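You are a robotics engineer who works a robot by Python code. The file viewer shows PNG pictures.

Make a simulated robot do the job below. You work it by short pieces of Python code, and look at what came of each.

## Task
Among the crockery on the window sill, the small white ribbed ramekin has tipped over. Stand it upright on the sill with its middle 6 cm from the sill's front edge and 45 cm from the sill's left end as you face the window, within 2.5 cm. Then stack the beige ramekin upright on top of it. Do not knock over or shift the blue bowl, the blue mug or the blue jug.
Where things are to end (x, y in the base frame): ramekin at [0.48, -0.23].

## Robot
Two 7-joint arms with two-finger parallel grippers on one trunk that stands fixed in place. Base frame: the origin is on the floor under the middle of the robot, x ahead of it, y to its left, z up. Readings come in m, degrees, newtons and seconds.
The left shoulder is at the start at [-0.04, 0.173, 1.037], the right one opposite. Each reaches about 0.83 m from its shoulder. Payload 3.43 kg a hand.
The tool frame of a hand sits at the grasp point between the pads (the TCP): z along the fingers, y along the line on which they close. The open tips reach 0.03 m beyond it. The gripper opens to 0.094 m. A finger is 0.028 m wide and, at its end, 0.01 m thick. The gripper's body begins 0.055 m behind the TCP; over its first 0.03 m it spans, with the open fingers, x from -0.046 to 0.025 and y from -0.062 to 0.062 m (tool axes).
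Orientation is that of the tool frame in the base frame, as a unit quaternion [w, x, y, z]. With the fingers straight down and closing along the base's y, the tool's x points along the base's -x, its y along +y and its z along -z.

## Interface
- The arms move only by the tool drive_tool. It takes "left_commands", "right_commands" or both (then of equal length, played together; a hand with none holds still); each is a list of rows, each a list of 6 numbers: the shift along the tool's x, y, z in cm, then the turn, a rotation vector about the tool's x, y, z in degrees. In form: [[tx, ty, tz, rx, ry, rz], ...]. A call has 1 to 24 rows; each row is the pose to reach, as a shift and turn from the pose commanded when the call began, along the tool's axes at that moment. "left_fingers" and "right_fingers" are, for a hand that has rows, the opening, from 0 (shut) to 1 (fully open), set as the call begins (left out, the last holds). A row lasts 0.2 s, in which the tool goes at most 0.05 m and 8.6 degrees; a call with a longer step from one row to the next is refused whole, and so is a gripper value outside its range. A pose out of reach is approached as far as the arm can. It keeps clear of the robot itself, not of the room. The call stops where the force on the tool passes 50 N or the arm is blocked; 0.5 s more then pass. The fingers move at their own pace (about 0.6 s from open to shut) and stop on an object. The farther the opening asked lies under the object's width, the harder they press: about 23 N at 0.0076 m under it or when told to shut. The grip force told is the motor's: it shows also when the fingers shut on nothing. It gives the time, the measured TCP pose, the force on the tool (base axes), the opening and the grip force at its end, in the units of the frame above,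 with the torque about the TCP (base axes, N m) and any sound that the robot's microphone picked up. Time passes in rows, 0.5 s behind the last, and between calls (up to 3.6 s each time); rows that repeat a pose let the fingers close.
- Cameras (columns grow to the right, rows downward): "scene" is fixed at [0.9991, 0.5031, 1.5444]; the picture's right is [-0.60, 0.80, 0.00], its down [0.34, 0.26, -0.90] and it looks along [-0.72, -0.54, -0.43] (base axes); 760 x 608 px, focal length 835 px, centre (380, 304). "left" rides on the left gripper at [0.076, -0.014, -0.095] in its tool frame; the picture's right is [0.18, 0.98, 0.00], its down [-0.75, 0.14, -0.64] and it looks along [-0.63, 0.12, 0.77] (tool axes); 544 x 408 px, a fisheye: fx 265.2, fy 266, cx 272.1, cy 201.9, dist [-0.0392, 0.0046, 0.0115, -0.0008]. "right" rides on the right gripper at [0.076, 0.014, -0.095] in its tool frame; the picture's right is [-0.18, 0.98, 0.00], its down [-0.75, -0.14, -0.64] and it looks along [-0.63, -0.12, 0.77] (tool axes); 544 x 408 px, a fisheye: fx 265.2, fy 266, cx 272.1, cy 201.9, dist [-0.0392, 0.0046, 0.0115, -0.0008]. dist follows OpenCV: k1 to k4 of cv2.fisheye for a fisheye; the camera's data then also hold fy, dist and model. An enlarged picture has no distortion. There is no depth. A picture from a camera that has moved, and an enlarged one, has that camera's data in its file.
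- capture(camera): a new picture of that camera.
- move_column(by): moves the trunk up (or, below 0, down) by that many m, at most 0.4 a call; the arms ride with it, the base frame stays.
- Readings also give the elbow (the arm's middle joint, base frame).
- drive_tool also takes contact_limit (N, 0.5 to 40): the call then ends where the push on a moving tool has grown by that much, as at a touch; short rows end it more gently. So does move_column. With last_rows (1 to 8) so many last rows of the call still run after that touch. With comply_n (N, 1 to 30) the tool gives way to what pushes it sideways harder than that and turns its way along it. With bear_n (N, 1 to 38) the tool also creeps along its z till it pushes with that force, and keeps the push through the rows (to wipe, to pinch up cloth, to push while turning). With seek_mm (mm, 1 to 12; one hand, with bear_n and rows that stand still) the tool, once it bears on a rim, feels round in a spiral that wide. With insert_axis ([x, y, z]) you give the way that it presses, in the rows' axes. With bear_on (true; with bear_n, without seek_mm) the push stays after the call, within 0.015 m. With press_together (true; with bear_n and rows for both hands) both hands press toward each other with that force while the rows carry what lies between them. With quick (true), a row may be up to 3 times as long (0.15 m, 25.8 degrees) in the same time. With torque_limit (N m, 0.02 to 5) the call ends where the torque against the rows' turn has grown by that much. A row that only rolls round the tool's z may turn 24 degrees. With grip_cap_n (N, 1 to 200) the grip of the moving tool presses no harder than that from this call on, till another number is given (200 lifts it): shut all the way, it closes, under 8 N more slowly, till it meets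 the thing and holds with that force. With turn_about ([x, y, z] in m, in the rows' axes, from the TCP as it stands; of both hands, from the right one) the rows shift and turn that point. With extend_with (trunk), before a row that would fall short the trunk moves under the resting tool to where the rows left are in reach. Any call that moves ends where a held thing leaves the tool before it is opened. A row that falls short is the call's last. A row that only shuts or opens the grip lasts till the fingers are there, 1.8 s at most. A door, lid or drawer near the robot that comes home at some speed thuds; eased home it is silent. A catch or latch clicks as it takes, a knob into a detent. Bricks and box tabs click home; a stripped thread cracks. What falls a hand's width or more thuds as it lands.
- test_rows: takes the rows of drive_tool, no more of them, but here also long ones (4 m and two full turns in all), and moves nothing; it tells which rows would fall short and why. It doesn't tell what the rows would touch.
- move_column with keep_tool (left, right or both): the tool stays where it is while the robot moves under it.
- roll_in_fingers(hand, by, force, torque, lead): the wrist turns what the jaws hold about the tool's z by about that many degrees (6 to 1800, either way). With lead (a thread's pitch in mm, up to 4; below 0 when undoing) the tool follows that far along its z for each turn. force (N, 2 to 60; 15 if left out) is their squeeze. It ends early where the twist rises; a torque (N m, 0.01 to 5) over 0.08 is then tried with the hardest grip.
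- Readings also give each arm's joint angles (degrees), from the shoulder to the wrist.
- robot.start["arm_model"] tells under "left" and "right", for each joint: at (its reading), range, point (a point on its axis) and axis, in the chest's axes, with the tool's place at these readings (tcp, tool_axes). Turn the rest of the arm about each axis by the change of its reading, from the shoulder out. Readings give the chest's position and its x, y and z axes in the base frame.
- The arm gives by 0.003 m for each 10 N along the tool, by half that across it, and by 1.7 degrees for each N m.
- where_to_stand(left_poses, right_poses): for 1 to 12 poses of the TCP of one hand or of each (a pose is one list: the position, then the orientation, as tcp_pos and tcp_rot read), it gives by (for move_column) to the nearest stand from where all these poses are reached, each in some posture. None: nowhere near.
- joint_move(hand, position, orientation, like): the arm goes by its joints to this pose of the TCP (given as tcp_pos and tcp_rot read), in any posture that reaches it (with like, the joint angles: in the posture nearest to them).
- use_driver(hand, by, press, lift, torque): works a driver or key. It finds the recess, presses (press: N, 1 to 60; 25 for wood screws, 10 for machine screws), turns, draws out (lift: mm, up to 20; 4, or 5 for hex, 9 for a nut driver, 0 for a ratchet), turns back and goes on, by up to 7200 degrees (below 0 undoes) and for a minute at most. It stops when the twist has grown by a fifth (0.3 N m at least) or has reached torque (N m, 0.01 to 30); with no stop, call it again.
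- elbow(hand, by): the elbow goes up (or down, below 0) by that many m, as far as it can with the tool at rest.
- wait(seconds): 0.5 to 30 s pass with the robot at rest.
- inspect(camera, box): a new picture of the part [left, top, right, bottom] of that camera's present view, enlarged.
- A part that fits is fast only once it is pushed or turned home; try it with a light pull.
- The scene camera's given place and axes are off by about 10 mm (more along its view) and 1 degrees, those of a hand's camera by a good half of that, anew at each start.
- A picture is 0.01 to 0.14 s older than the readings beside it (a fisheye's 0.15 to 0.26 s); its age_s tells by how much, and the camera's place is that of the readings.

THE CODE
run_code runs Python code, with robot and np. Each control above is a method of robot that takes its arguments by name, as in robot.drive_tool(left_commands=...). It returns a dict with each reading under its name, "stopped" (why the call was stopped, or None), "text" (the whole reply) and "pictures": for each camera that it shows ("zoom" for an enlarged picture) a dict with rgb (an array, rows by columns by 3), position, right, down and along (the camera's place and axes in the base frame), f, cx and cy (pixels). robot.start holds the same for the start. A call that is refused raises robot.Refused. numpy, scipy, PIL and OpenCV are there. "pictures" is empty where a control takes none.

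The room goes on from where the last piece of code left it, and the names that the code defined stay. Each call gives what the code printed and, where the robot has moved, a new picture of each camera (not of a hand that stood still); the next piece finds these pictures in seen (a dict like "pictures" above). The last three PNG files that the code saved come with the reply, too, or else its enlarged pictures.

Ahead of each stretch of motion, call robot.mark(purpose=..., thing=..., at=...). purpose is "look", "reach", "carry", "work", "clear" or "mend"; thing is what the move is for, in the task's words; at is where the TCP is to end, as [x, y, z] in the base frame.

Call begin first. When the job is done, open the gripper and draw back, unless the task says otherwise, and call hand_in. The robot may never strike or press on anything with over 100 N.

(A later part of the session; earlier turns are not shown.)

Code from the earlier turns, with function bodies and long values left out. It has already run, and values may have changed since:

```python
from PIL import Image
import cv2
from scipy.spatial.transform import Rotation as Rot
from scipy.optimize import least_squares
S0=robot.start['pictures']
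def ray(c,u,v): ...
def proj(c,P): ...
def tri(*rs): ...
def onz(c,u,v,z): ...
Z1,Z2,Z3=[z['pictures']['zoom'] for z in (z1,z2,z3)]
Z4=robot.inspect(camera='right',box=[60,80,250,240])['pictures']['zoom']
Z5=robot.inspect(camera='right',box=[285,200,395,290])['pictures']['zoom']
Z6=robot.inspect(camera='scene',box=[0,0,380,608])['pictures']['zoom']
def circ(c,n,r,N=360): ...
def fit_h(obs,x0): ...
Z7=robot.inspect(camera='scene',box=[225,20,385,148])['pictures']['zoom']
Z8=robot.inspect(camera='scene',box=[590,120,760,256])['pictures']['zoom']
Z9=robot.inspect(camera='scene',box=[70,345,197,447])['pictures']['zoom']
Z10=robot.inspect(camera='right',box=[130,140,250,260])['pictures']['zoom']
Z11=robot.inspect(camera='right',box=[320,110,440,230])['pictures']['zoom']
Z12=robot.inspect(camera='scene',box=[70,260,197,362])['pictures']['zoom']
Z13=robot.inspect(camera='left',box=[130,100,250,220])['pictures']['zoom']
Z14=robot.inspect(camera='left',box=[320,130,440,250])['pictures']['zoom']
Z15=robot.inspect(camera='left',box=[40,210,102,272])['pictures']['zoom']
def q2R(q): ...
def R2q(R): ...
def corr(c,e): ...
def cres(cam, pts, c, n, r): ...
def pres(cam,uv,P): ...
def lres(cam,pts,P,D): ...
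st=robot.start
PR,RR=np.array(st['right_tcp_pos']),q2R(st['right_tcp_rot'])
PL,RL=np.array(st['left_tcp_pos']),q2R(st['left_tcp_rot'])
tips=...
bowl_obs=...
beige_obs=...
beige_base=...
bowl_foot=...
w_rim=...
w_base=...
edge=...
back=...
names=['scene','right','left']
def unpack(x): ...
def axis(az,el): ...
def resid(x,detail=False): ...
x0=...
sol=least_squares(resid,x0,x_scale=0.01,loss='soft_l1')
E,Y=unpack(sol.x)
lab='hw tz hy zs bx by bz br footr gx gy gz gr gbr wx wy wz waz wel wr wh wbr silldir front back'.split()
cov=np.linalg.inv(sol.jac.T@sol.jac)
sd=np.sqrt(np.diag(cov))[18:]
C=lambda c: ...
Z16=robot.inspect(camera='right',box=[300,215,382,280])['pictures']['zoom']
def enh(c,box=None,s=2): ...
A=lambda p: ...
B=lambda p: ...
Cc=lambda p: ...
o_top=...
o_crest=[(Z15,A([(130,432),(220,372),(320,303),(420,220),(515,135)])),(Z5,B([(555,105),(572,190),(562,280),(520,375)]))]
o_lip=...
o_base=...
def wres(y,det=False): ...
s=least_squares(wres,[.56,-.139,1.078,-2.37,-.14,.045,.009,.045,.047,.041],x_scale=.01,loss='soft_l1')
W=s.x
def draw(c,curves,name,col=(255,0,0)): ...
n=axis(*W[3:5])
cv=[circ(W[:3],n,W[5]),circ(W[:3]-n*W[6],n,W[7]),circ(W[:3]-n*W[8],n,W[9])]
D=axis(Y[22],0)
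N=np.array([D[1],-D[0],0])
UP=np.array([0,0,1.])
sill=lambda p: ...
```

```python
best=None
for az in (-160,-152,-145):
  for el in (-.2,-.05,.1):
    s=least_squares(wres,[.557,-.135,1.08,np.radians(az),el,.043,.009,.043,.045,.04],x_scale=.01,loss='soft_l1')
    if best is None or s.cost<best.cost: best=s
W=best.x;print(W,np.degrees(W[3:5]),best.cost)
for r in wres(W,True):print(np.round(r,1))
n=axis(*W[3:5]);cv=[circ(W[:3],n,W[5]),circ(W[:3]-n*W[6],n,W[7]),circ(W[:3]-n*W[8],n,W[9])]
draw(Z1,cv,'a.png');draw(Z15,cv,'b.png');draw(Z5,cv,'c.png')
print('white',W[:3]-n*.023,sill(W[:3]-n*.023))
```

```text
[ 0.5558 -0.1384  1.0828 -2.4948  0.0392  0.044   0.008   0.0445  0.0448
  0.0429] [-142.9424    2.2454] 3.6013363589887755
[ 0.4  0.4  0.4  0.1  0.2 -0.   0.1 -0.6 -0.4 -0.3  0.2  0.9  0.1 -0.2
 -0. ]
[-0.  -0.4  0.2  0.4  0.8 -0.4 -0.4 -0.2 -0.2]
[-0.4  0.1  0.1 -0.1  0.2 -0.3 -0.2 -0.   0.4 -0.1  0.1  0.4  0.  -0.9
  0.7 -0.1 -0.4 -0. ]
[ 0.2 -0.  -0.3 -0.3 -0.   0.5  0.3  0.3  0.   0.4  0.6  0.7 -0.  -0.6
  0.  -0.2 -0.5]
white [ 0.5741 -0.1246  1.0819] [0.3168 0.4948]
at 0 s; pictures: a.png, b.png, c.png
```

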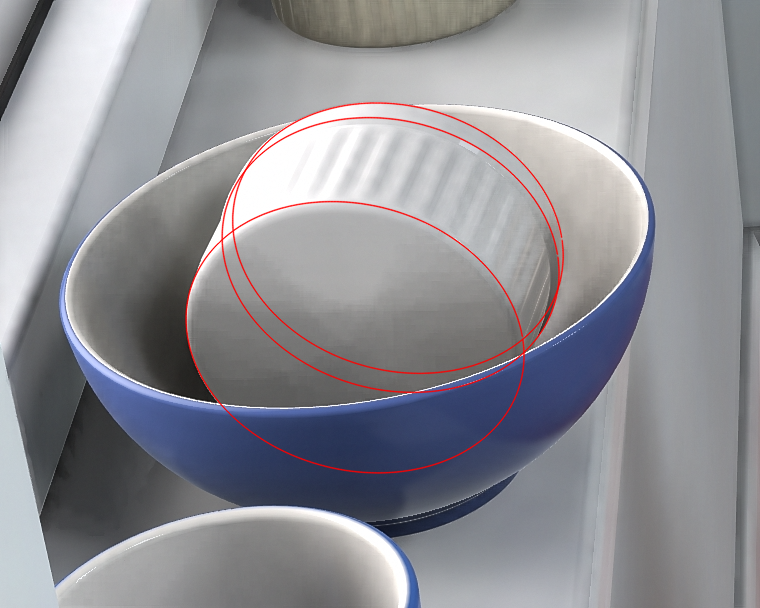

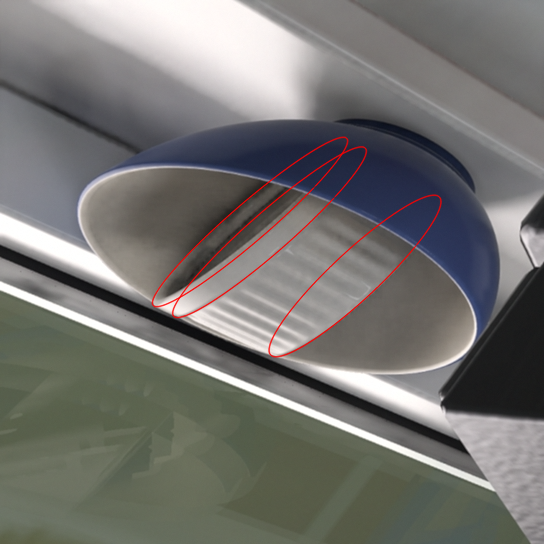

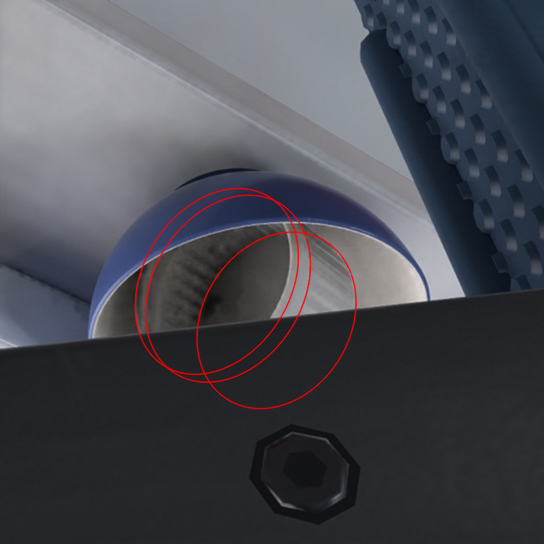

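```python
print('sash corner',(p:=tri(ray(C(Z12),213,143),ray(C(Z10),68,212))),sill(p[0]))
print('spout',(p:=tri(ray(C(Z2),433,52),ray(C(Z4),106,212))),sill(p[0]))
AM=robot.start['arm_model']['right'];CP=np.array(st['chest position']);CA=np.array(st['chest axes']).T
def fk(q):
    R=np.eye(3);t=np.zeros(3);pts=[]
    for i in range(7):
        a=np.array(AM['axis'][i]);a/=np.linalg.norm(a);p=np.array(AM['point'][i])
        pts.append(CP+CA@(R@p+t))
        Ri=Rot.from_rotvec(a*np.radians(q[i]-AM['at'][i])).as_matrix()
        t=R@(p-Ri@p)+t;R=R@Ri
    return CP+CA@(R@AM['tcp']+t),CA@R@np.array(AM['tool_axes']).T,np.array(pts)
print(fk(AM['at'])[:2])
def ik(P,R,q0):
    lo,hi=np.array(AM['range']).T
    f=lambda q:(lambda r:np.r_[(r[0]-P)*1000,Rot.from_matrix(R.T@r[1]).as_rotvec()*300,(q-q0)*.02])(fk(q))
    s=least_squares(f,np.clip(q0,lo+.01,hi-.01),bounds=(lo,hi));return s.x,np.abs(s.fun[:6]).max()
cmdP,cmdR=PR.copy(),RR.copy()
def rows_of(poses,P0=None,R0=None):
    P0=cmdP if P0 is None else P0;R0=cmdR if R0 is None else R0
    return [[float(v) for v in np.r_[R0.T@(P-P0)*100,np.degrees(Rot.from_matrix(R0.T@R).as_rotvec())]] for P,R in poses]
def slerp(R0,R1,t): return R0@Rot.from_rotvec(Rot.from_matrix(R0.T@R1).as_rotvec()*t).as_matrix()
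def ease(t): t=np.clip(t,0,1);return 0.35*t+0.65*t*t*(3-2*t)
def bez(Ps,t):
    Ps=[np.array(p,float) for p in Ps]
    while len(Ps)>1: Ps=[a+(b-a)*t for a,b in zip(Ps,Ps[1:])]
    return Ps[0]
def grasp_pose(W,tilt=10,depth=.025,up=.0435):
    n=axis(*W[3:5]);u=UP-n*(n@UP);u/=np.linalg.norm(u)
    z=-axis(W[3],np.radians(tilt));x=np.cross(UP,z);x/=np.linalg.norm(x);R=np.c_[x,np.cross(z,x),z]
    return W[:3]+n*.0015+u*up+z*(depth-.03),R
Pg,Rg=grasp_pose(W);Ppre=Pg-Rg[:,2]*.05+UP*.004
print(Pg,Ppre,Rg)
Nn=16
path=[(bez([cmdP,cmdP+[.1,0,-.02],Ppre-Rg[:,2]*.08+UP*.02,Ppre],ease(i/Nn)),slerp(cmdR,Rg,ease(i/(Nn-1)))) for i in range(1,Nn+1)]
q=np.array(AM['at'])
for P,R in path+[(Pg,Rg)]:
    q,e=ik(P,R,q);pts=fk(q)[2];print(np.round(q),round(e,2),'tcp',sill(P),round(P[2],3),'elb',sill(pts[3]),round(pts[3][2],3),'wr',sill(pts[5]),round(pts[5][2],3))
print(robot.test_rows(right_commands=rows_of(path+[(Pg,Rg)]))['text'])
```

```text
sash corner (array([ 0.3559, -0.4649,  1.0469]), [0.0054, 0.0054]) [-0.0784  0.5803]
spout (array([ 0.1951, -0.4684,  1.1303]), [0.0002, 0.0002]) [-0.1943  0.4687]
(array([ 0.2182, -0.202 ,  1.3154]), array([[-1.    , -0.001 ,  0.0007],
       [-0.001 ,  1.    ,  0.0002],
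       [-0.0007,  0.0002, -1.    ]]))
[ 0.552  -0.1413  1.1272] [ 0.5127 -0.1709  1.1399] [[-0.6026  0.1386  0.7859]
 [ 0.798   0.1046  0.5935]
 [ 0.      0.9848 -0.1736]]
[ 54. -20.  55.  70.  -2. 114.  -0.] 0.0 tcp [0.0169 0.3029] 1.313 elb [-0.162   0.1148] 1.361 wr [0.0081 0.3058] 1.518
[ 55. -18.  55.  70.   1. 111.   2.] 0.0 tcp [0.0261 0.3124] 1.309 elb [-0.1629  0.1219] 1.361 wr [0.004 0.319] 1.513
[ 55. -17.  54.  71.   4. 107.   4.] 0.0 tcp [0.0378 0.3247] 1.303 elb [-0.1645  0.1296] 1.36 wr [-0.001   0.3355] 1.504
[ 55. -16.  52.  73.   8. 102.   6.] 0.0 tcp [0.0518 0.3397] 1.294 elb [-0.1666  0.1372] 1.359 wr [-0.0066  0.3541] 1.49
[ 55. -15.  50.  76.  13.  95.   7.] 0.0 tcp [0.0677 0.3567] 1.282 elb [-0.1688  0.1444] 1.358 wr [-0.0121  0.3738] 1.47
[ 55. -13.  48.  79.  18.  88.   7.] 0.0 tcp [0.0852 0.3751] 1.267 elb [-0.1711  0.1521] 1.356 wr [-0.0166  0.3934] 1.444
[ 55. -12.  46.  84.  24.  79.   7.] 0.0 tcp [0.1037 0.3941] 1.251 elb [-0.1735  0.1614] 1.354 wr [-0.0195  0.4116] 1.413
[ 55. -10.  45.  88.  30.  70.   5.] 0.0 tcp [0.1229 0.4127] 1.233 elb [-0.1764  0.1732] 1.351 wr [-0.0201  0.4275] 1.379
[55. -7. 45. 93. 36. 61.  2.] 0.0 tcp [0.1422 0.4302] 1.214 elb [-0.1795  0.1879] 1.347 wr [-0.0179  0.4402] 1.342
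[54. -4. 45. 97. 44. 53. -2.] 0.0 tcp [0.1612 0.4456] 1.197 elb [-0.1825  0.205 ] 1.341 wr [-0.0129  0.4494] 1.305
[ 54.   0.  45. 100.  52.  45.  -8.] 0.0 tcp [0.1793 0.4584] 1.181 elb [-0.1849  0.2237] 1.333 wr [-0.0052  0.455 ] 1.27
[ 53.   4.  47. 103.  61.  39. -16.] 0.0 tcp [0.1961 0.4684] 1.167 elb [-0.1867  0.2428] 1.324 wr [0.0043 0.4575] 1.239
[ 53.   8.  48. 105.  71.  34. -25.] 0.0 tcp [0.2111 0.4756] 1.156 elb [-0.188   0.2612] 1.313 wr [0.0148 0.4576] 1.212
[ 53.  12.  50. 106.  81.  31. -34.] 0.0 tcp [0.2238 0.4802] 1.148 elb [-0.1886  0.2772] 1.303 wr [0.025  0.4562] 1.192
[ 52.  14.  51. 106.  88.  29. -42.] 0.0 tcp [0.2338 0.4827] 1.143 elb [-0.1881  0.2894] 1.294 wr [0.0339 0.4545] 1.179
[ 51.  16.  51. 106.  88.  28. -43.] 0.0 tcp [0.2406 0.484 ] 1.14 elb [-0.1862  0.2962] 1.289 wr [0.0408 0.4557] 1.176
[ 42.  25.  50.  99.  88.  19. -46.] 0.0 tcp [0.2894 0.4909] 1.127 elb [-0.1628  0.3318] 1.258 wr [0.0895 0.4626] 1.163
every row is in reach
at 0 s; pictures: scene
```

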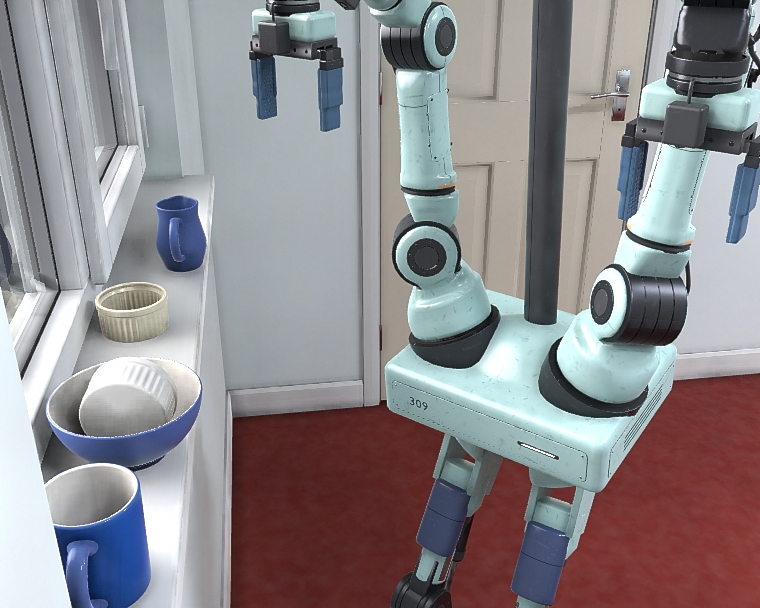

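```python
def go(poses,fingers=None,**kw):
    global cmdP,cmdR,last
    a=dict(right_commands=rows_of(poses),**kw)
    if fingers is not None:a['right_fingers']=fingers
    r=robot.drive_tool(**a);last=r
    if r['stopped']: cmdP,cmdR=np.array(r['right_tcp_pos']),q2R(r['right_tcp_rot'])
    else: cmdP,cmdR=np.array(poses[-1][0]),np.array(poses[-1][1])
    print('\n'.join(l for l in r['text'].split('\n') if not l.startswith('left')))
    print('err mm',(np.array(r['right_tcp_pos'])-poses[-1][0])*1000,'deg',np.degrees(Rot.from_matrix(poses[-1][1].T@q2R(r['right_tcp_rot'])).as_rotvec()))
    return r
robot.mark(purpose='reach',thing='white ribbed ramekin',at=[float(v) for v in Pg])
r=go(path,fingers=0.3)
```

```text
time: 3.7
right_tcp_pos: [0.5127, -0.1721, 1.1408]
right_tcp_rot: [0.287, 0.342, 0.687, 0.573]
right_contact_force: [-0.6, -0.2, 0.7]
right_moment: [0.01, -0.03, 0.01]
right_grip_width: 0.0276
right_finger_force: 0.1
right_joint angles: [49.6, 15.4, 49.5, 105.2, 88.2, 28.2, -42.2]
right_elbow: [0.0802, -0.3406, 1.2887]
right joints allow a turn about the tool's z of: [210.0, -130.0]
trunk travel left (down, up): [-0.311, 0.025]
chest position: [-0.0698, 0.0005, 1.0411]
chest axes: [[0.994, 0.0, -0.1089], [0.0, 1.0, 0.0], [0.1089, 0.0, 0.994]]
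err mm [-0.0159 -1.1605  0.9203] deg [ 0.271  -0.1252 -0.1177]
at 4 s; pictures: scene, right
```

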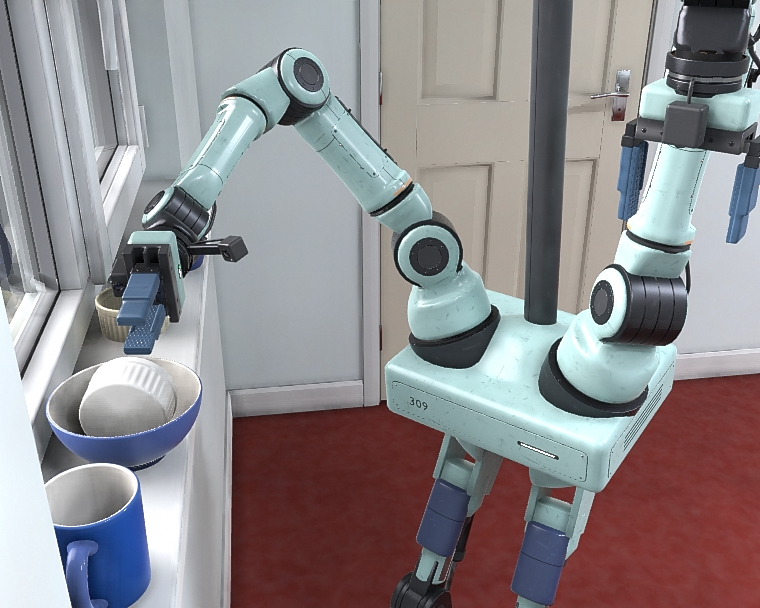

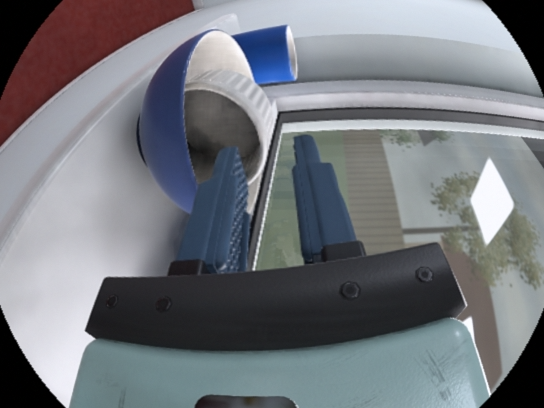

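```python
def insp(cam,box):
    r=robot.inspect(camera=cam,box=box);z=r['pictures']['zoom'];z['cam']=cam;return z
Z20=insp('right',[125,20,335,230]);Z21=insp('scene',[60,270,220,398])
print(Z20['position'],seen['right']['position'],last['pictures'].keys())
cv=[circ(W[:3],n,W[5]),circ(W[:3]-n*W[6],n,W[7]),circ(W[:3]-n*W[8],n,W[9]),circ(Y[4:7],UP,Y[7])]
draw(Z20,cv,'a.png');Image.fromarray(enh(Z20,None,2)).save('b.png')
def fing(P,R,w):
    return [np.array([P+R@[sx*.0136,sy*w/2,z] for sx,z in ((-1,-.04),(-1,.03),(1,.03),(1,-.04))]) for sy in (-1,1)]
draw(Z21,cv+fing(cmdP,cmdR,.0286),'c.png')
```

```text
[ 0.3952 -0.1668  1.1685] [ 0.3952 -0.1668  1.1685] dict_keys([])
at 4 s; pictures: a.png, b.png, c.png
```

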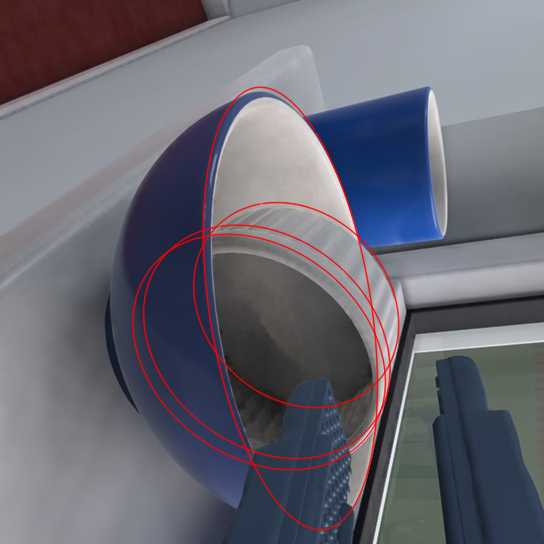

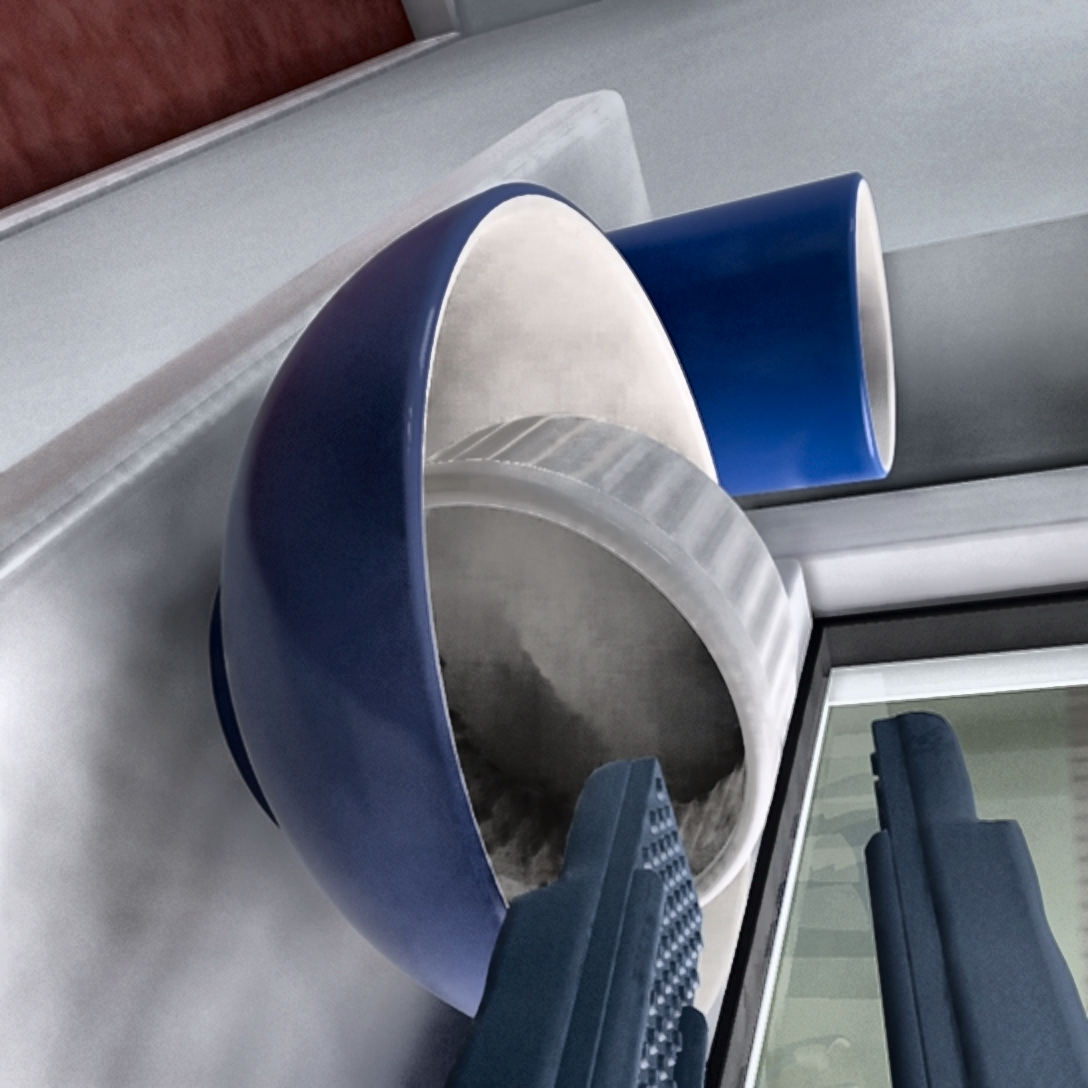

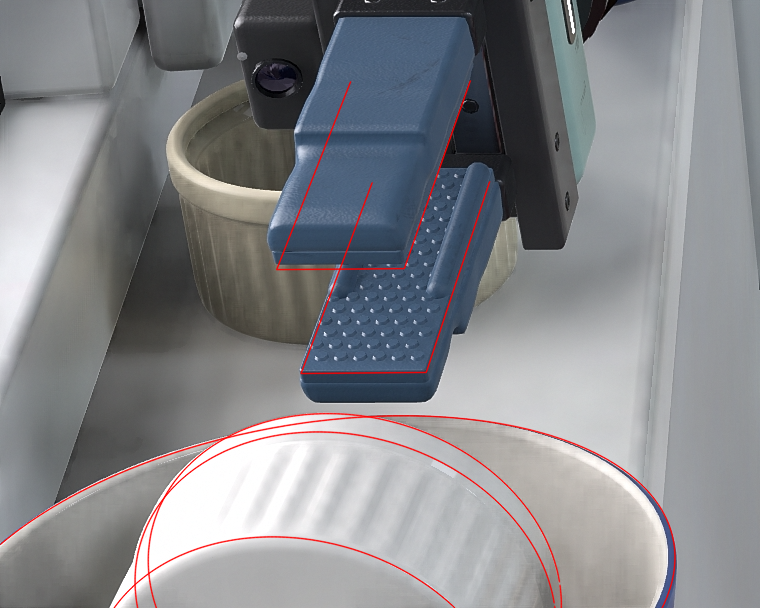

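```python
H=lambda p:[(u/2,v/2) for u,v in p]
bowl_obs.append((Z20,H([(525,184),(470,215),(432,320),(418,470),(428,650),(462,810),(500,905),(620,250),(680,365),(718,480)])))
o_top.append((Z20,H([(440,480),(520,482),(610,515),(690,580),(745,665),(768,790),(745,862),(705,905)])))
o_lip.append((Z20,H([(430,463),(480,459),(550,470),(620,500),(690,558),(745,635)])))
o_base.append((Z20,H([(550,415),(620,427),(700,467),(760,537),(792,610)])))
o_in=[(Z20,H([(430,508),(480,503),(560,523),(640,570),(700,640),(738,715),(746,770),(735,840),(702,888)]))]
P1,R1=cmdP.copy(),cmdR.copy()
tips2=[(Z21,(302,372),P1,R1,-1,-1,.0276),(Z21,(427,374),P1,R1,1,-1,.0276),(Z20,(329,379),P1,R1,1,-1,.0276),(Z20,(436,361),P1,R1,1,1,.0276)]
extra=[]
def resid(x,detail=False):
    E,y=unpack(x);C=lambda c:corr(c,E[c['cam']]);r={}
    r['prior']=np.r_[E['scene'][:3]/[.008,.008,.015],E['scene'][3:]/.015,E['right'][:3]/.005,E['right'][3:]/.009,E['left'][:3]/.005,E['left'][3:]/.009]
    hw,tz,hy=y[0:3]
    r['tp']=np.array([(hw-.0135)/.002,(tz-.03)/.001,(hy-.047)/.001])
    r['tips']=np.concatenate([pres(C(c),uv,P+R@[sx*hw,sy*hy,tz])/(0.8 if c['cam']=='scene' else 0.3) for c,uv,P,R,sx,sy in tips])
    r['tips2']=np.concatenate([pres(C(c),uv,P+R@[sx*hw,sy*(hy-.047+w/2),tz])/(0.8 if c['cam']=='scene' else 0.4) for c,uv,P,R,sx,sy,w in tips2])
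    zs=y[3];cc=lambda o,c,n,rad:np.concatenate([cres(C(k),p,c,n,rad) for k,p in o])
    r['bowl']=cc(bowl_obs,y[4:7],UP,y[7]);r['foot']=cc(bowl_foot,[y[4],y[5],zs],UP,y[8])
    r['beige']=cc(beige_obs,y[9:12],UP,y[12]);r['bbase']=cc(beige_base,[y[9],y[10],zs+.002],UP,y[13])
    n=axis(y[17],y[18]);c=y[14:17]
    r['w']=np.r_[cc(o_top,c,n,y[19]),cc(o_crest,c+n*.0015,n,y[19]-.002),cc(o_lip,c-n*y[25],n,y[26]),cc(o_base,c-n*y[20],n,y[21]),cc(o_in,c+n*.001,n,y[27])]/.7
    D=axis(y[22],0);N=np.array([D[1],-D[0],0])
    r['edge']=np.concatenate([lres(C(c),p,N*y[23]+[0,0,zs],D) for c,p in edge])/4
    r['back']=np.concatenate([lres(C(c),p,N*y[24]+[0,0,zs],D) for c,p in back])/2
    return r if detail else np.concatenate(list(r.values()))
x0=np.r_[sol.x,.008,.0445,.04];x0[18+14:18+22]=[*W[:6],W[8],W[9]]
sol2=least_squares(resid,x0,x_scale=0.01,loss='soft_l1');E,Y=unpack(sol2.x)
print(E);print({l:round(float(v),4) for l,v in zip(lab+['liph','lipr','rin'],Y)})
for k,v in resid(sol2.x,True).items(): print(k,np.round(np.abs(v).max(),1))
W=np.r_[Y[14:20],Y[25],Y[26],Y[20],Y[21]];n=axis(*W[3:5]);print(np.degrees(W[3:5]))
D=axis(Y[22],0);N=np.array([D[1],-D[0],0])
print('sill left end',sill(onz(C(Z20),310,50,Y[3])),sill(onz(C(Z20),324,105,Y[3])),'target',sill([.48,-.23]))
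Pg,Rg=grasp_pose(W);print(Pg)
# clearances of the lower finger
for zt in (.03,.005,-.02,-.042,-.055):
    p=Pg+Rg@[0,-.0143-(.01 if zt>.006 else .015),zt];print(zt,'low z',round(p[2],4),'r from bowl axis',round(np.linalg.norm(p[:2]-Y[4:6]),4))
```

```text
{'scene': array([-0.0028, -0.0016,  0.0079, -0.0156,  0.011 ,  0.0079]), 'right': array([ 0.0014,  0.0011,  0.0011, -0.002 ,  0.0091, -0.0032]), 'left': array([-0.0078,  0.002 ,  0.0007,  0.0015, -0.0023,  0.0012])}
{'hw': 0.0136, 'tz': 0.03, 'hy': 0.048, 'zs': 1.0293, 'bx': 0.5784, 'by': -0.1226, 'bz': 1.0985, 'br': 0.0744, 'footr': 0.0332, 'gx': 0.4006, 'gy': -0.3396, 'gz': 1.0753, 'gr': 0.0455, 'gbr': 0.0421, 'wx': 0.5562, 'wy': -0.1389, 'wz': 1.0825, 'waz': -2.4984, 'wel': 0.0363, 'wr': 0.0443, 'wh': 0.0448, 'wbr': 0.0429, 'silldir': 0.7855, 'front': 0.4376, 'back': 0.5869, 'liph': 0.008, 'lipr': 0.0445, 'rin': 0.0406}
prior 1.6
tp 1.0
tips 1.0
tips2 9.2
bowl 1.2
foot 0.7
beige 0.9
bbase 0.4
w 1.7
edge 1.6
back 1.0
[-143.1456    2.0825]
sill left end [0.6211 0.4434] [0.6221 0.4765] target [0.1767 0.5021]
[ 0.5523 -0.1418  1.1269]
0.03 low z 1.0977 r from bowl axis 0.0071
0.005 low z 1.0971 r from bowl axis 0.0326
-0.02 low z 1.1015 r from bowl axis 0.0572
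-0.042 low z 1.1053 r from bowl axis 0.0788
-0.055 low z 1.1076 r from bowl axis 0.0916
at 4 s; pictures: none, as the robot has not moved
```

```python
print(np.round(resid(sol2.x,True)['tips2'],1))
Pg,Rg=grasp_pose(W,depth=.024,up=.0475)
def line(P,R,k): return [(cmdP+(P-cmdP)*i/k,slerp(cmdR,R,i/k)) for i in range(1,k+1)]
robot.mark(purpose='reach',thing='white ribbed ramekin',at=[float(v) for v in Pg])
r=go(line(Pg,Rg,8),contact_limit=3)
Z22=insp('right',[125,60,335,270]);Z23=insp('scene',[30,330,230,490])
```

```text
[ 0.6  0.6  0.7 -0.3  0.7 -9.2  0.7 -8.9]
time: 6.2
right_tcp_pos: [0.552, -0.1434, 1.1308]
right_tcp_rot: [0.287, 0.342, 0.687, 0.573]
right_contact_force: [0.0, 0.1, 0.2]
right_moment: [0.0, -0.02, 0.0]
right_grip_width: 0.0276
right_finger_force: 0.0
right_joint angles: [40.8, 24.2, 48.8, 98.2, 86.3, 19.8, -43.5]
right_elbow: [0.1197, -0.3454, 1.259]
right joints allow a turn about the tool's z of: [210.0, -270.0]
trunk travel left (down, up): [-0.311, 0.025]
chest position: [-0.0698, 0.0005, 1.0411]
chest axes: [[0.994, 0.0, -0.109], [0.0, 1.0, 0.0], [0.109, 0.0, 0.994]]
err mm [ 0.3611 -1.0625 -0.2369] deg [ 0.2707  0.0748 -0.1535]
at 6 s; pictures: scene, right, 025_zoom.png, 026_zoom.png
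```

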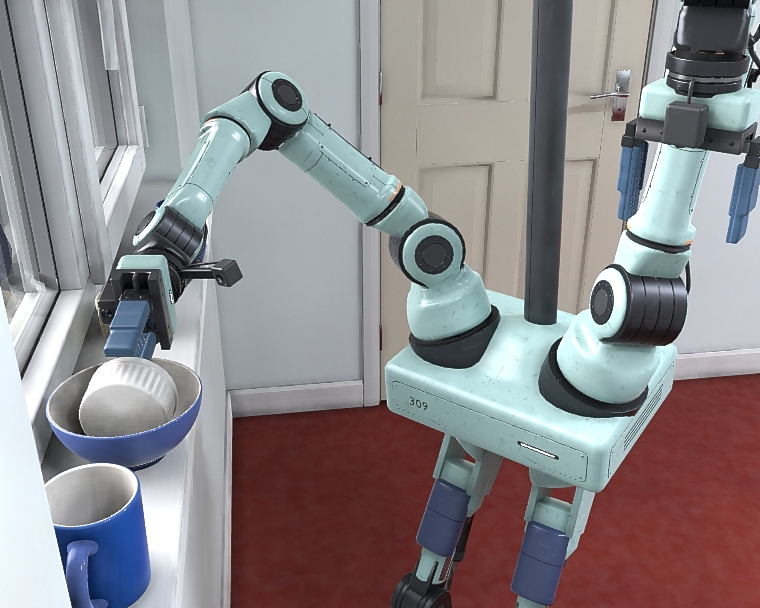

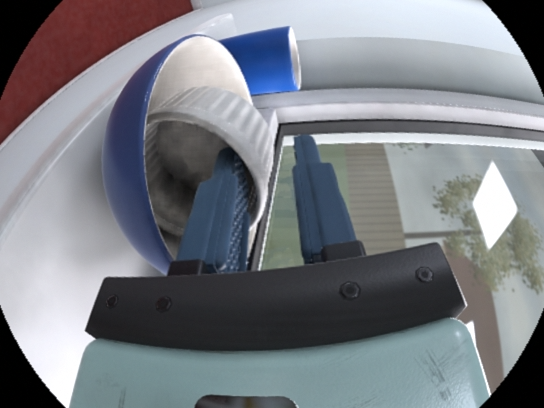

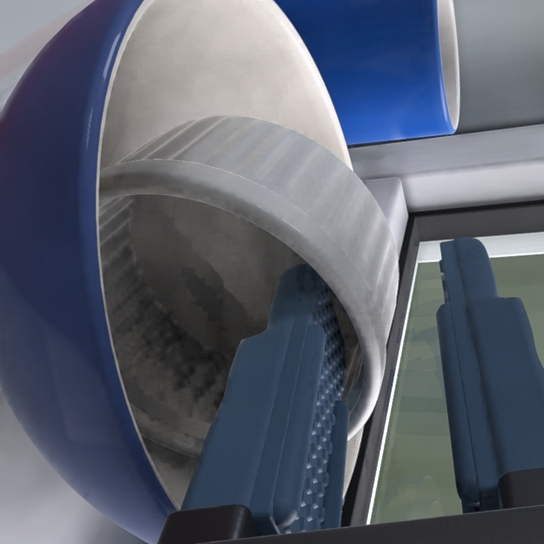

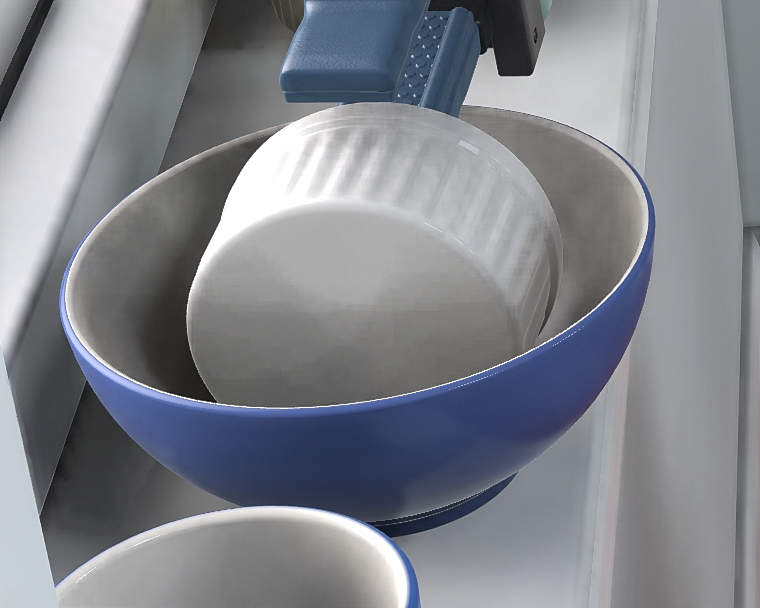

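```python
Pm,Rm=np.array(last['right_tcp_pos']),q2R(last['right_tcp_rot'])
for z,P,R in ((Z10,PR,RR),(Z20,P1,R1),(Z22,Pm,Rm)):
    print(R.T@(z['position']-P),R.T@z['right'],R.T@z['down'],R.T@z['along'],z['f'],z['cx'],z['cy'])
cv=[circ(W[:3],n,W[5]),circ(W[:3]-n*W[6],n,W[7]),circ(W[:3]-n*W[8],n,W[9]),circ(Y[4:7],UP,Y[7])]
draw(Z22,cv+fing(Pm,Rm,.0286),'a.png');draw(Z23,cv+fing(Pm,Rm,.0286),'b.png');draw(Z10,fing(PR,RR,.095),'c.png')
```

```text
[ 0.0762  0.0133 -0.0923] [-0.1857  0.9826  0.0008] [-0.7537 -0.1419 -0.6417] [-0.6304 -0.1198  0.767 ] 1021.4 629.3 280.5
[ 0.0741  0.0123 -0.0949] [-0.1823  0.9833  0.0025] [-0.7526 -0.1379 -0.6438] [-0.6327 -0.1192  0.7652] 494.0 394.9 484.4
[ 0.0751  0.0125 -0.0947] [-0.1836  0.983   0.0001] [-0.7538 -0.1407 -0.6418] [-0.6309 -0.1179  0.7669] 547.8 394.5 379.8
at 6 s; pictures: a.png, b.png, c.png
```

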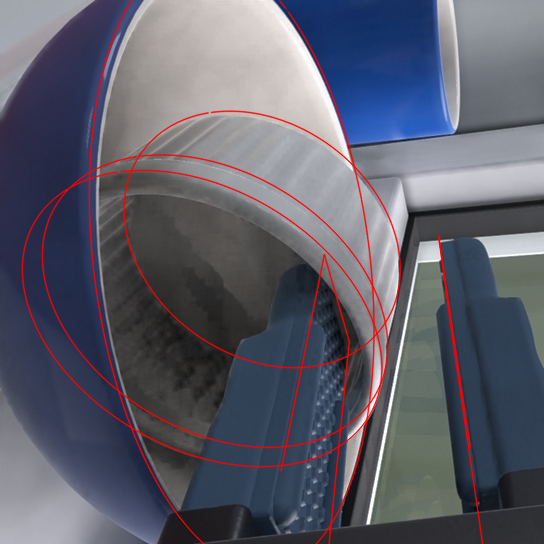

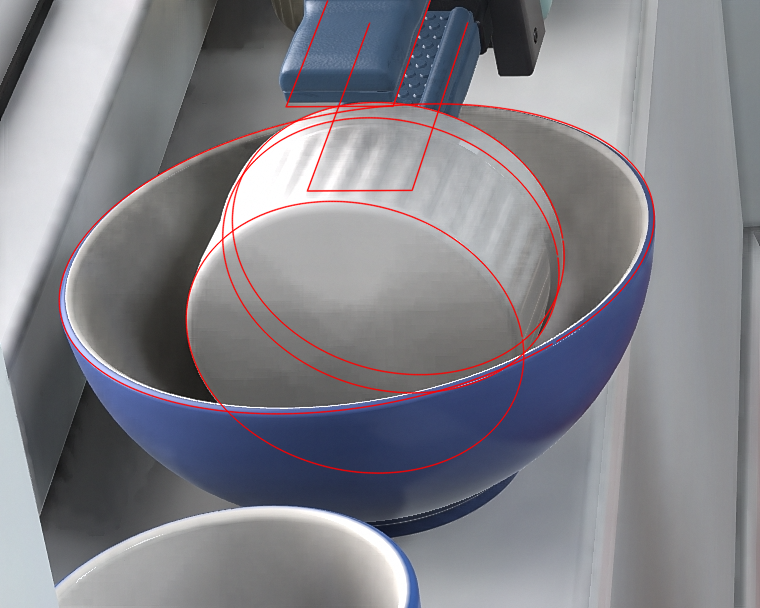

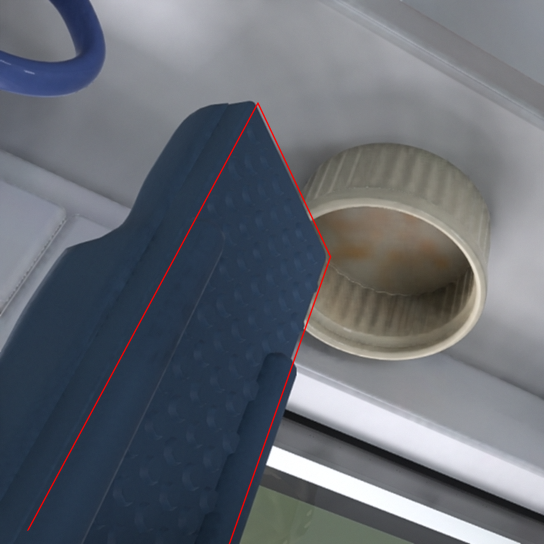

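```python
r=go([(cmdP,cmdR)],fingers=0)
Z24=insp('right',[125,60,335,270]);Z25=insp('scene',[30,330,230,490])
```

```text
time: 6.8
right_tcp_pos: [0.553, -0.1424, 1.1306]
right_tcp_rot: [0.29, 0.345, 0.686, 0.572]
right_contact_force: [0.2, 0.4, -0.5]
right_mean force: [0.04, -0.05, -0.49]
right_moment: [0.0, 0.05, 0.01]
right_grip_width: 0.007
right_finger_force: 23.1
right_joint angles: [41.0, 24.1, 49.2, 98.6, 87.9, 19.1, -45.0]
right_elbow: [0.1197, -0.3454, 1.259]
right joints allow a turn about the tool's z of: [210.0, -270.0]
trunk travel left (down, up): [-0.311, 0.025]
chest position: [-0.0698, 0.0005, 1.041]
chest axes: [[0.994, 0.0, -0.109], [0.0, 1.0, 0.0], [0.109, 0.0, 0.994]]
err mm [ 1.3611 -0.0625 -0.4369] deg [ 0.2642 -0.4304 -0.1092]
at 7 s; pictures: scene, right, 029_zoom.png, 030_zoom.png
```

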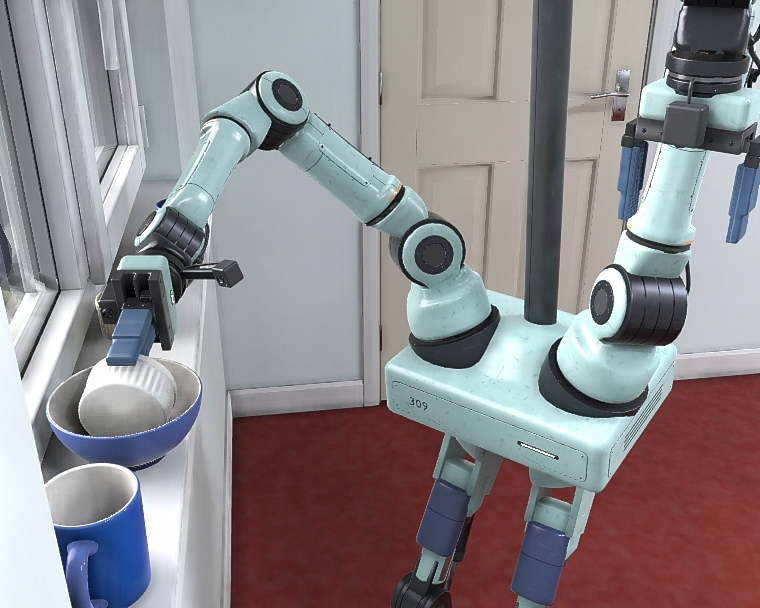

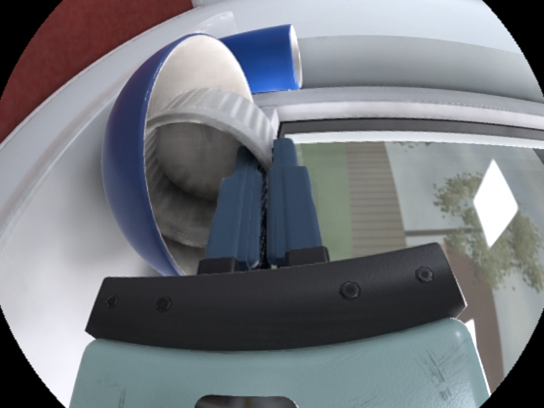

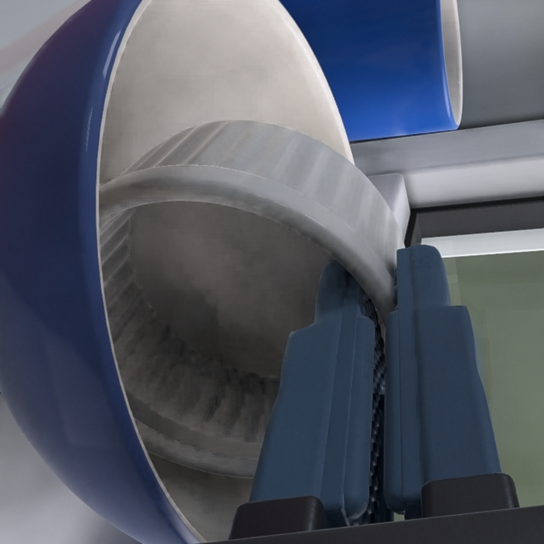

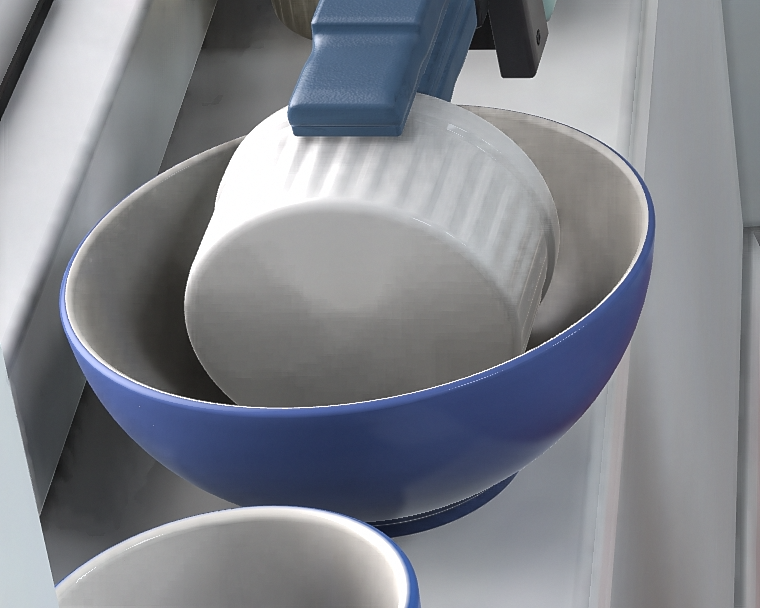

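```python
def Rdown(yaw): return Rot.from_euler('z',yaw,degrees=True).as_matrix()@np.diag([-1.,1,-1])
Rp=Rdown(-5);TGT=np.array([.48,-.23,0]);zs=Y[3]
Ph=TGT+Rp[:,1]*.041+UP*(zs+.054+.022)
ram=np.vstack([circ([0,-.041,z],[0,0,1],.045,48) for z in np.linspace(.005,.055,6)])
bowl=np.vstack([circ([Y[4],Y[5],Y[6]-.064*np.sin(a)],UP,Y[7]*np.cos(a),120) for a in np.linspace(0,1.5,25)])
bei=np.vstack([circ([Y[9],Y[10],z],UP,.046,60) for z in (1.04,1.06,1.076)])
from scipy.spatial import cKDTree
tb,tg=cKDTree(bowl),cKDTree(bei)
Nn=24
ctrl=[cmdP,cmdP+[0,0,.09],cmdP+[-.005,-.003,.10],Ph+[0,0,.13],Ph+[0,0,.08],Ph]
path=[(bez(ctrl,ease(i/Nn)),slerp(cmdR,Rp,ease((i-4)/15))) for i in range(1,Nn+1)]
q=np.array(last['right_joint angles']);pr=cmdR
for P,R in path:
    q,e=ik(P,R,q);pts=fk(q)[2];rw=P+ram@R.T
    print(np.round(q),round(e,1),P,'bowl',round(tb.query(rw)[0].min(),3),'beige',round(tg.query(rw)[0].min(),3),'maxN',round((rw@N).max(),3),'wr',sill(pts[5]),round(np.degrees(Rot.from_matrix(pr.T@R).magnitude()),1));pr=R
print(robot.test_rows(right_commands=rows_of(path))['text'])
Pb=np.array([Y[9],Y[10],1.082])+Rp[:,1]*.042
print(robot.test_rows(right_commands=rows_of([path[10],path[-1],(Ph-UP*.025,Rp),(Ph+UP*.04,Rp),(Pb+UP*.06,Rp),(Pb,Rp),(Pb+UP*.075,Rp),(Ph+UP*.05,Rp)]))['text'])
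```

```text
[ 41.  23.  49.  98.  86.  20. -42.] 0.0 [ 0.5516 -0.1423  1.1388] bowl 0.006 beige 0.188 maxN 0.542 wr [0.0896 0.4622] 0.0
[ 40.  22.  48.  97.  84.  20. -38.] 0.0 [ 0.5515 -0.1424  1.1486] bowl 0.013 beige 0.188 maxN 0.542 wr [0.0894 0.4622] 0.0
[ 39.  21.  47.  96.  81.  21. -34.] 0.0 [ 0.5512 -0.1426  1.1594] bowl 0.018 beige 0.188 maxN 0.542 wr [0.0891 0.4621] 0.0
[ 38.  20.  46.  95.  78.  21. -30.] 0.0 [ 0.5505 -0.1431  1.1707] bowl 0.02 beige 0.188 maxN 0.542 wr [0.0883 0.4619] 0.0
[ 33.  17.  40.  93.  67.  23. -17.] 0.0 [ 0.5493 -0.1439  1.1817] bowl 0.021 beige 0.185 maxN 0.541 wr [0.088  0.4655] 2.9
[27. 16. 34. 89. 54. 27. -4.] 0.0 [ 0.5473 -0.1452  1.1918] bowl 0.02 beige 0.18 maxN 0.54 wr [0.0881 0.4705] 4.3
[22. 15. 28. 84. 41. 33.  7.] 0.0 [ 0.5443 -0.1472  1.2006] bowl 0.021 beige 0.173 maxN 0.539 wr [0.0892 0.4764] 5.4
[17. 16. 24. 78. 30. 40. 16.] 0.0 [ 0.5403 -0.15    1.2078] bowl 0.025 beige 0.164 maxN 0.539 wr [0.0917 0.4824] 6.4
[13. 17. 21. 72. 20. 48. 23.] 0.0 [ 0.5353 -0.1534  1.2132] bowl 0.024 beige 0.155 maxN 0.538 wr [0.0962 0.488 ] 7.1
[ 9. 19. 18. 64. 12. 58. 26.] 0.0 [ 0.5294 -0.1575  1.2165] bowl 0.018 beige 0.145 maxN 0.539 wr [0.1031 0.4925] 7.6
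[ 5. 22. 17. 56.  5. 68. 28.] 0.0 [ 0.5229 -0.162   1.2176] bowl 0.025 beige 0.137 maxN 0.54 wr [0.1123 0.4955] 7.9
[ 1. 25. 15. 48. -1. 78. 28.] 0.0 [ 0.516  -0.1667  1.2166] bowl 0.039 beige 0.129 maxN 0.541 wr [0.1238 0.4968] 8.1
[-2. 29. 13. 40. -6. 88. 26.] 0.0 [ 0.5093 -0.1714  1.2133] bowl 0.049 beige 0.118 maxN 0.542 wr [0.137  0.4964] 7.9
[ -6.  34.  11.  31. -11.  97.  23.] 0.0 [ 0.5029 -0.1757  1.2079] bowl 0.052 beige 0.104 maxN 0.543 wr [0.1513 0.4943] 7.6
[ -8.  38.   9.  23. -15. 105.  19.] 0.0 [ 0.4974 -0.1796  1.2005] bowl 0.048 beige 0.091 maxN 0.545 wr [0.166  0.4909] 7.1
[-11.  43.   6.  16. -19. 111.  15.] 0.0 [ 0.4928 -0.1828  1.1914] bowl 0.04 beige 0.08 maxN 0.545 wr [0.1801 0.4868] 6.4
[-12.  43.   5.  17. -21. 112.  12.] 0.0 [ 0.4893 -0.1852  1.1807] bowl 0.032 beige 0.07 maxN 0.546 wr [0.1928 0.4826] 5.4
[-12.  41.   4.  24. -23. 110.  11.] 0.0 [ 0.4867 -0.187   1.1689] bowl 0.026 beige 0.061 maxN 0.547 wr [0.203  0.4789] 4.3
[-12.  40.   3.  30. -24. 107.  11.] 0.0 [ 0.4851 -0.1881  1.1566] bowl 0.025 beige 0.053 maxN 0.547 wr [0.21   0.4761] 2.9
[-11.  37.   4.  38. -24. 103.  12.] 0.0 [ 0.4842 -0.1887  1.1442] bowl 0.025 beige 0.047 maxN 0.547 wr [0.2089 0.4759] 0.0
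[-11.  35.   4.  43. -23. 100.  13.] 0.0 [ 0.4838 -0.189   1.1323] bowl 0.026 beige 0.045 maxN 0.547 wr [0.2084 0.4758] 0.0
[-10.  34.   4.  46. -23.  97.  14.] 0.0 [ 0.4836 -0.1891  1.1215] bowl 0.026 beige 0.044 maxN 0.547 wr [0.2082 0.4757] 0.0
[-10.  34.   4.  49. -23.  95.  14.] 0.0 [ 0.4836 -0.1892  1.1123] bowl 0.026 beige 0.044 maxN 0.547 wr [0.2082 0.4757] 0.0
[ -9.  34.   4.  51. -23.  93.  15.] 0.0 [ 0.4836 -0.1892  1.1053] bowl 0.026 beige 0.044 maxN 0.547 wr [0.2082 0.4757] 0.0
every row is in reach
every row is in reach
at 7 s; pictures: scene
```

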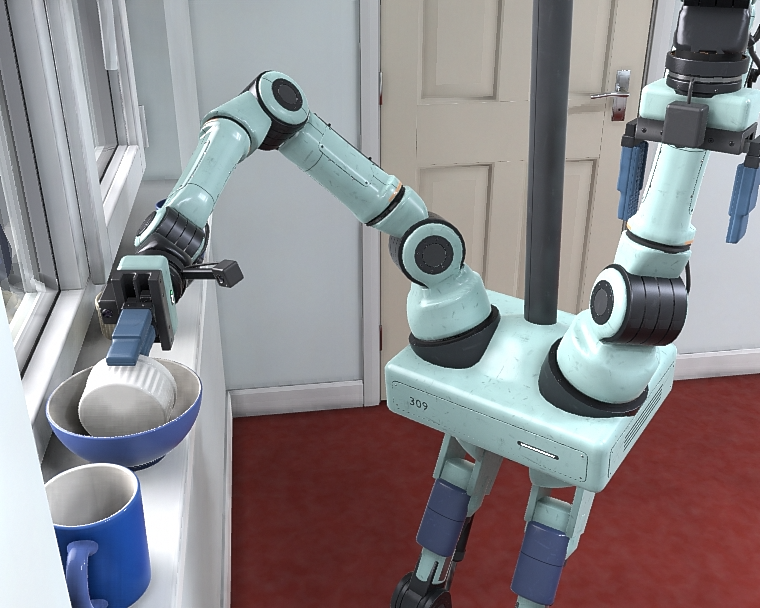

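```python
ctrl=[cmdP,cmdP+[0,0,.09],cmdP+[-.003,-.002,.115],Ph+[0,0,.12],Ph+[0,0,.07],Ph]
path=[(bez(ctrl,ease(i/Nn)),slerp(cmdR,Rp,ease((i-4)/18))) for i in range(1,Nn+1)]
cl=[round(float(tb.query(P+ram@R.T)[0].min()),3) for P,R in path];print(cl)
assert min(cl[2:])>.014
robot.mark(purpose='carry',thing='white ribbed ramekin',at=[float(v) for v in Ph-UP*.022])
r=go(path)
Z26=insp('right',[60,40,340,320]);Z27=insp('scene',[50,260,220,396])
```

```text
[0.006, 0.014, 0.018, 0.02, 0.022, 0.023, 0.024, 0.029, 0.029, 0.025, 0.019, 0.025, 0.037, 0.043, 0.041, 0.036, 0.026, 0.018, 0.018, 0.023, 0.025, 0.026, 0.026, 0.026]
time: 12.2
right_tcp_pos: [0.4843, -0.1894, 1.1048]
right_tcp_rot: [-0.001, 0.045, 0.999, 0.001]
right_contact_force: [0.5, 0.8, -1.7]
right_moment: [0.04, 0.0, 0.01]
right_grip_width: 0.007
right_finger_force: 23.5
right_joint angles: [-7.0, 34.0, 8.6, 50.4, -25.7, 94.1, 15.9]
right_elbow: [0.1911, -0.2297, 1.2571]
right joints allow a turn about the tool's z of: [170.0, -200.0]
trunk travel left (down, up): [-0.311, 0.025]
chest position: [-0.0698, 0.0005, 1.0411]
chest axes: [[0.994, 0.0, -0.109], [0.0, 1.0, 0.0], [0.109, 0.0, 0.994]]
err mm [ 0.7266 -0.244  -0.4591] deg [-0.1095  0.1195  0.1583]
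at 12 s; pictures: scene, right, 036_zoom.png, 037_zoom.png
```

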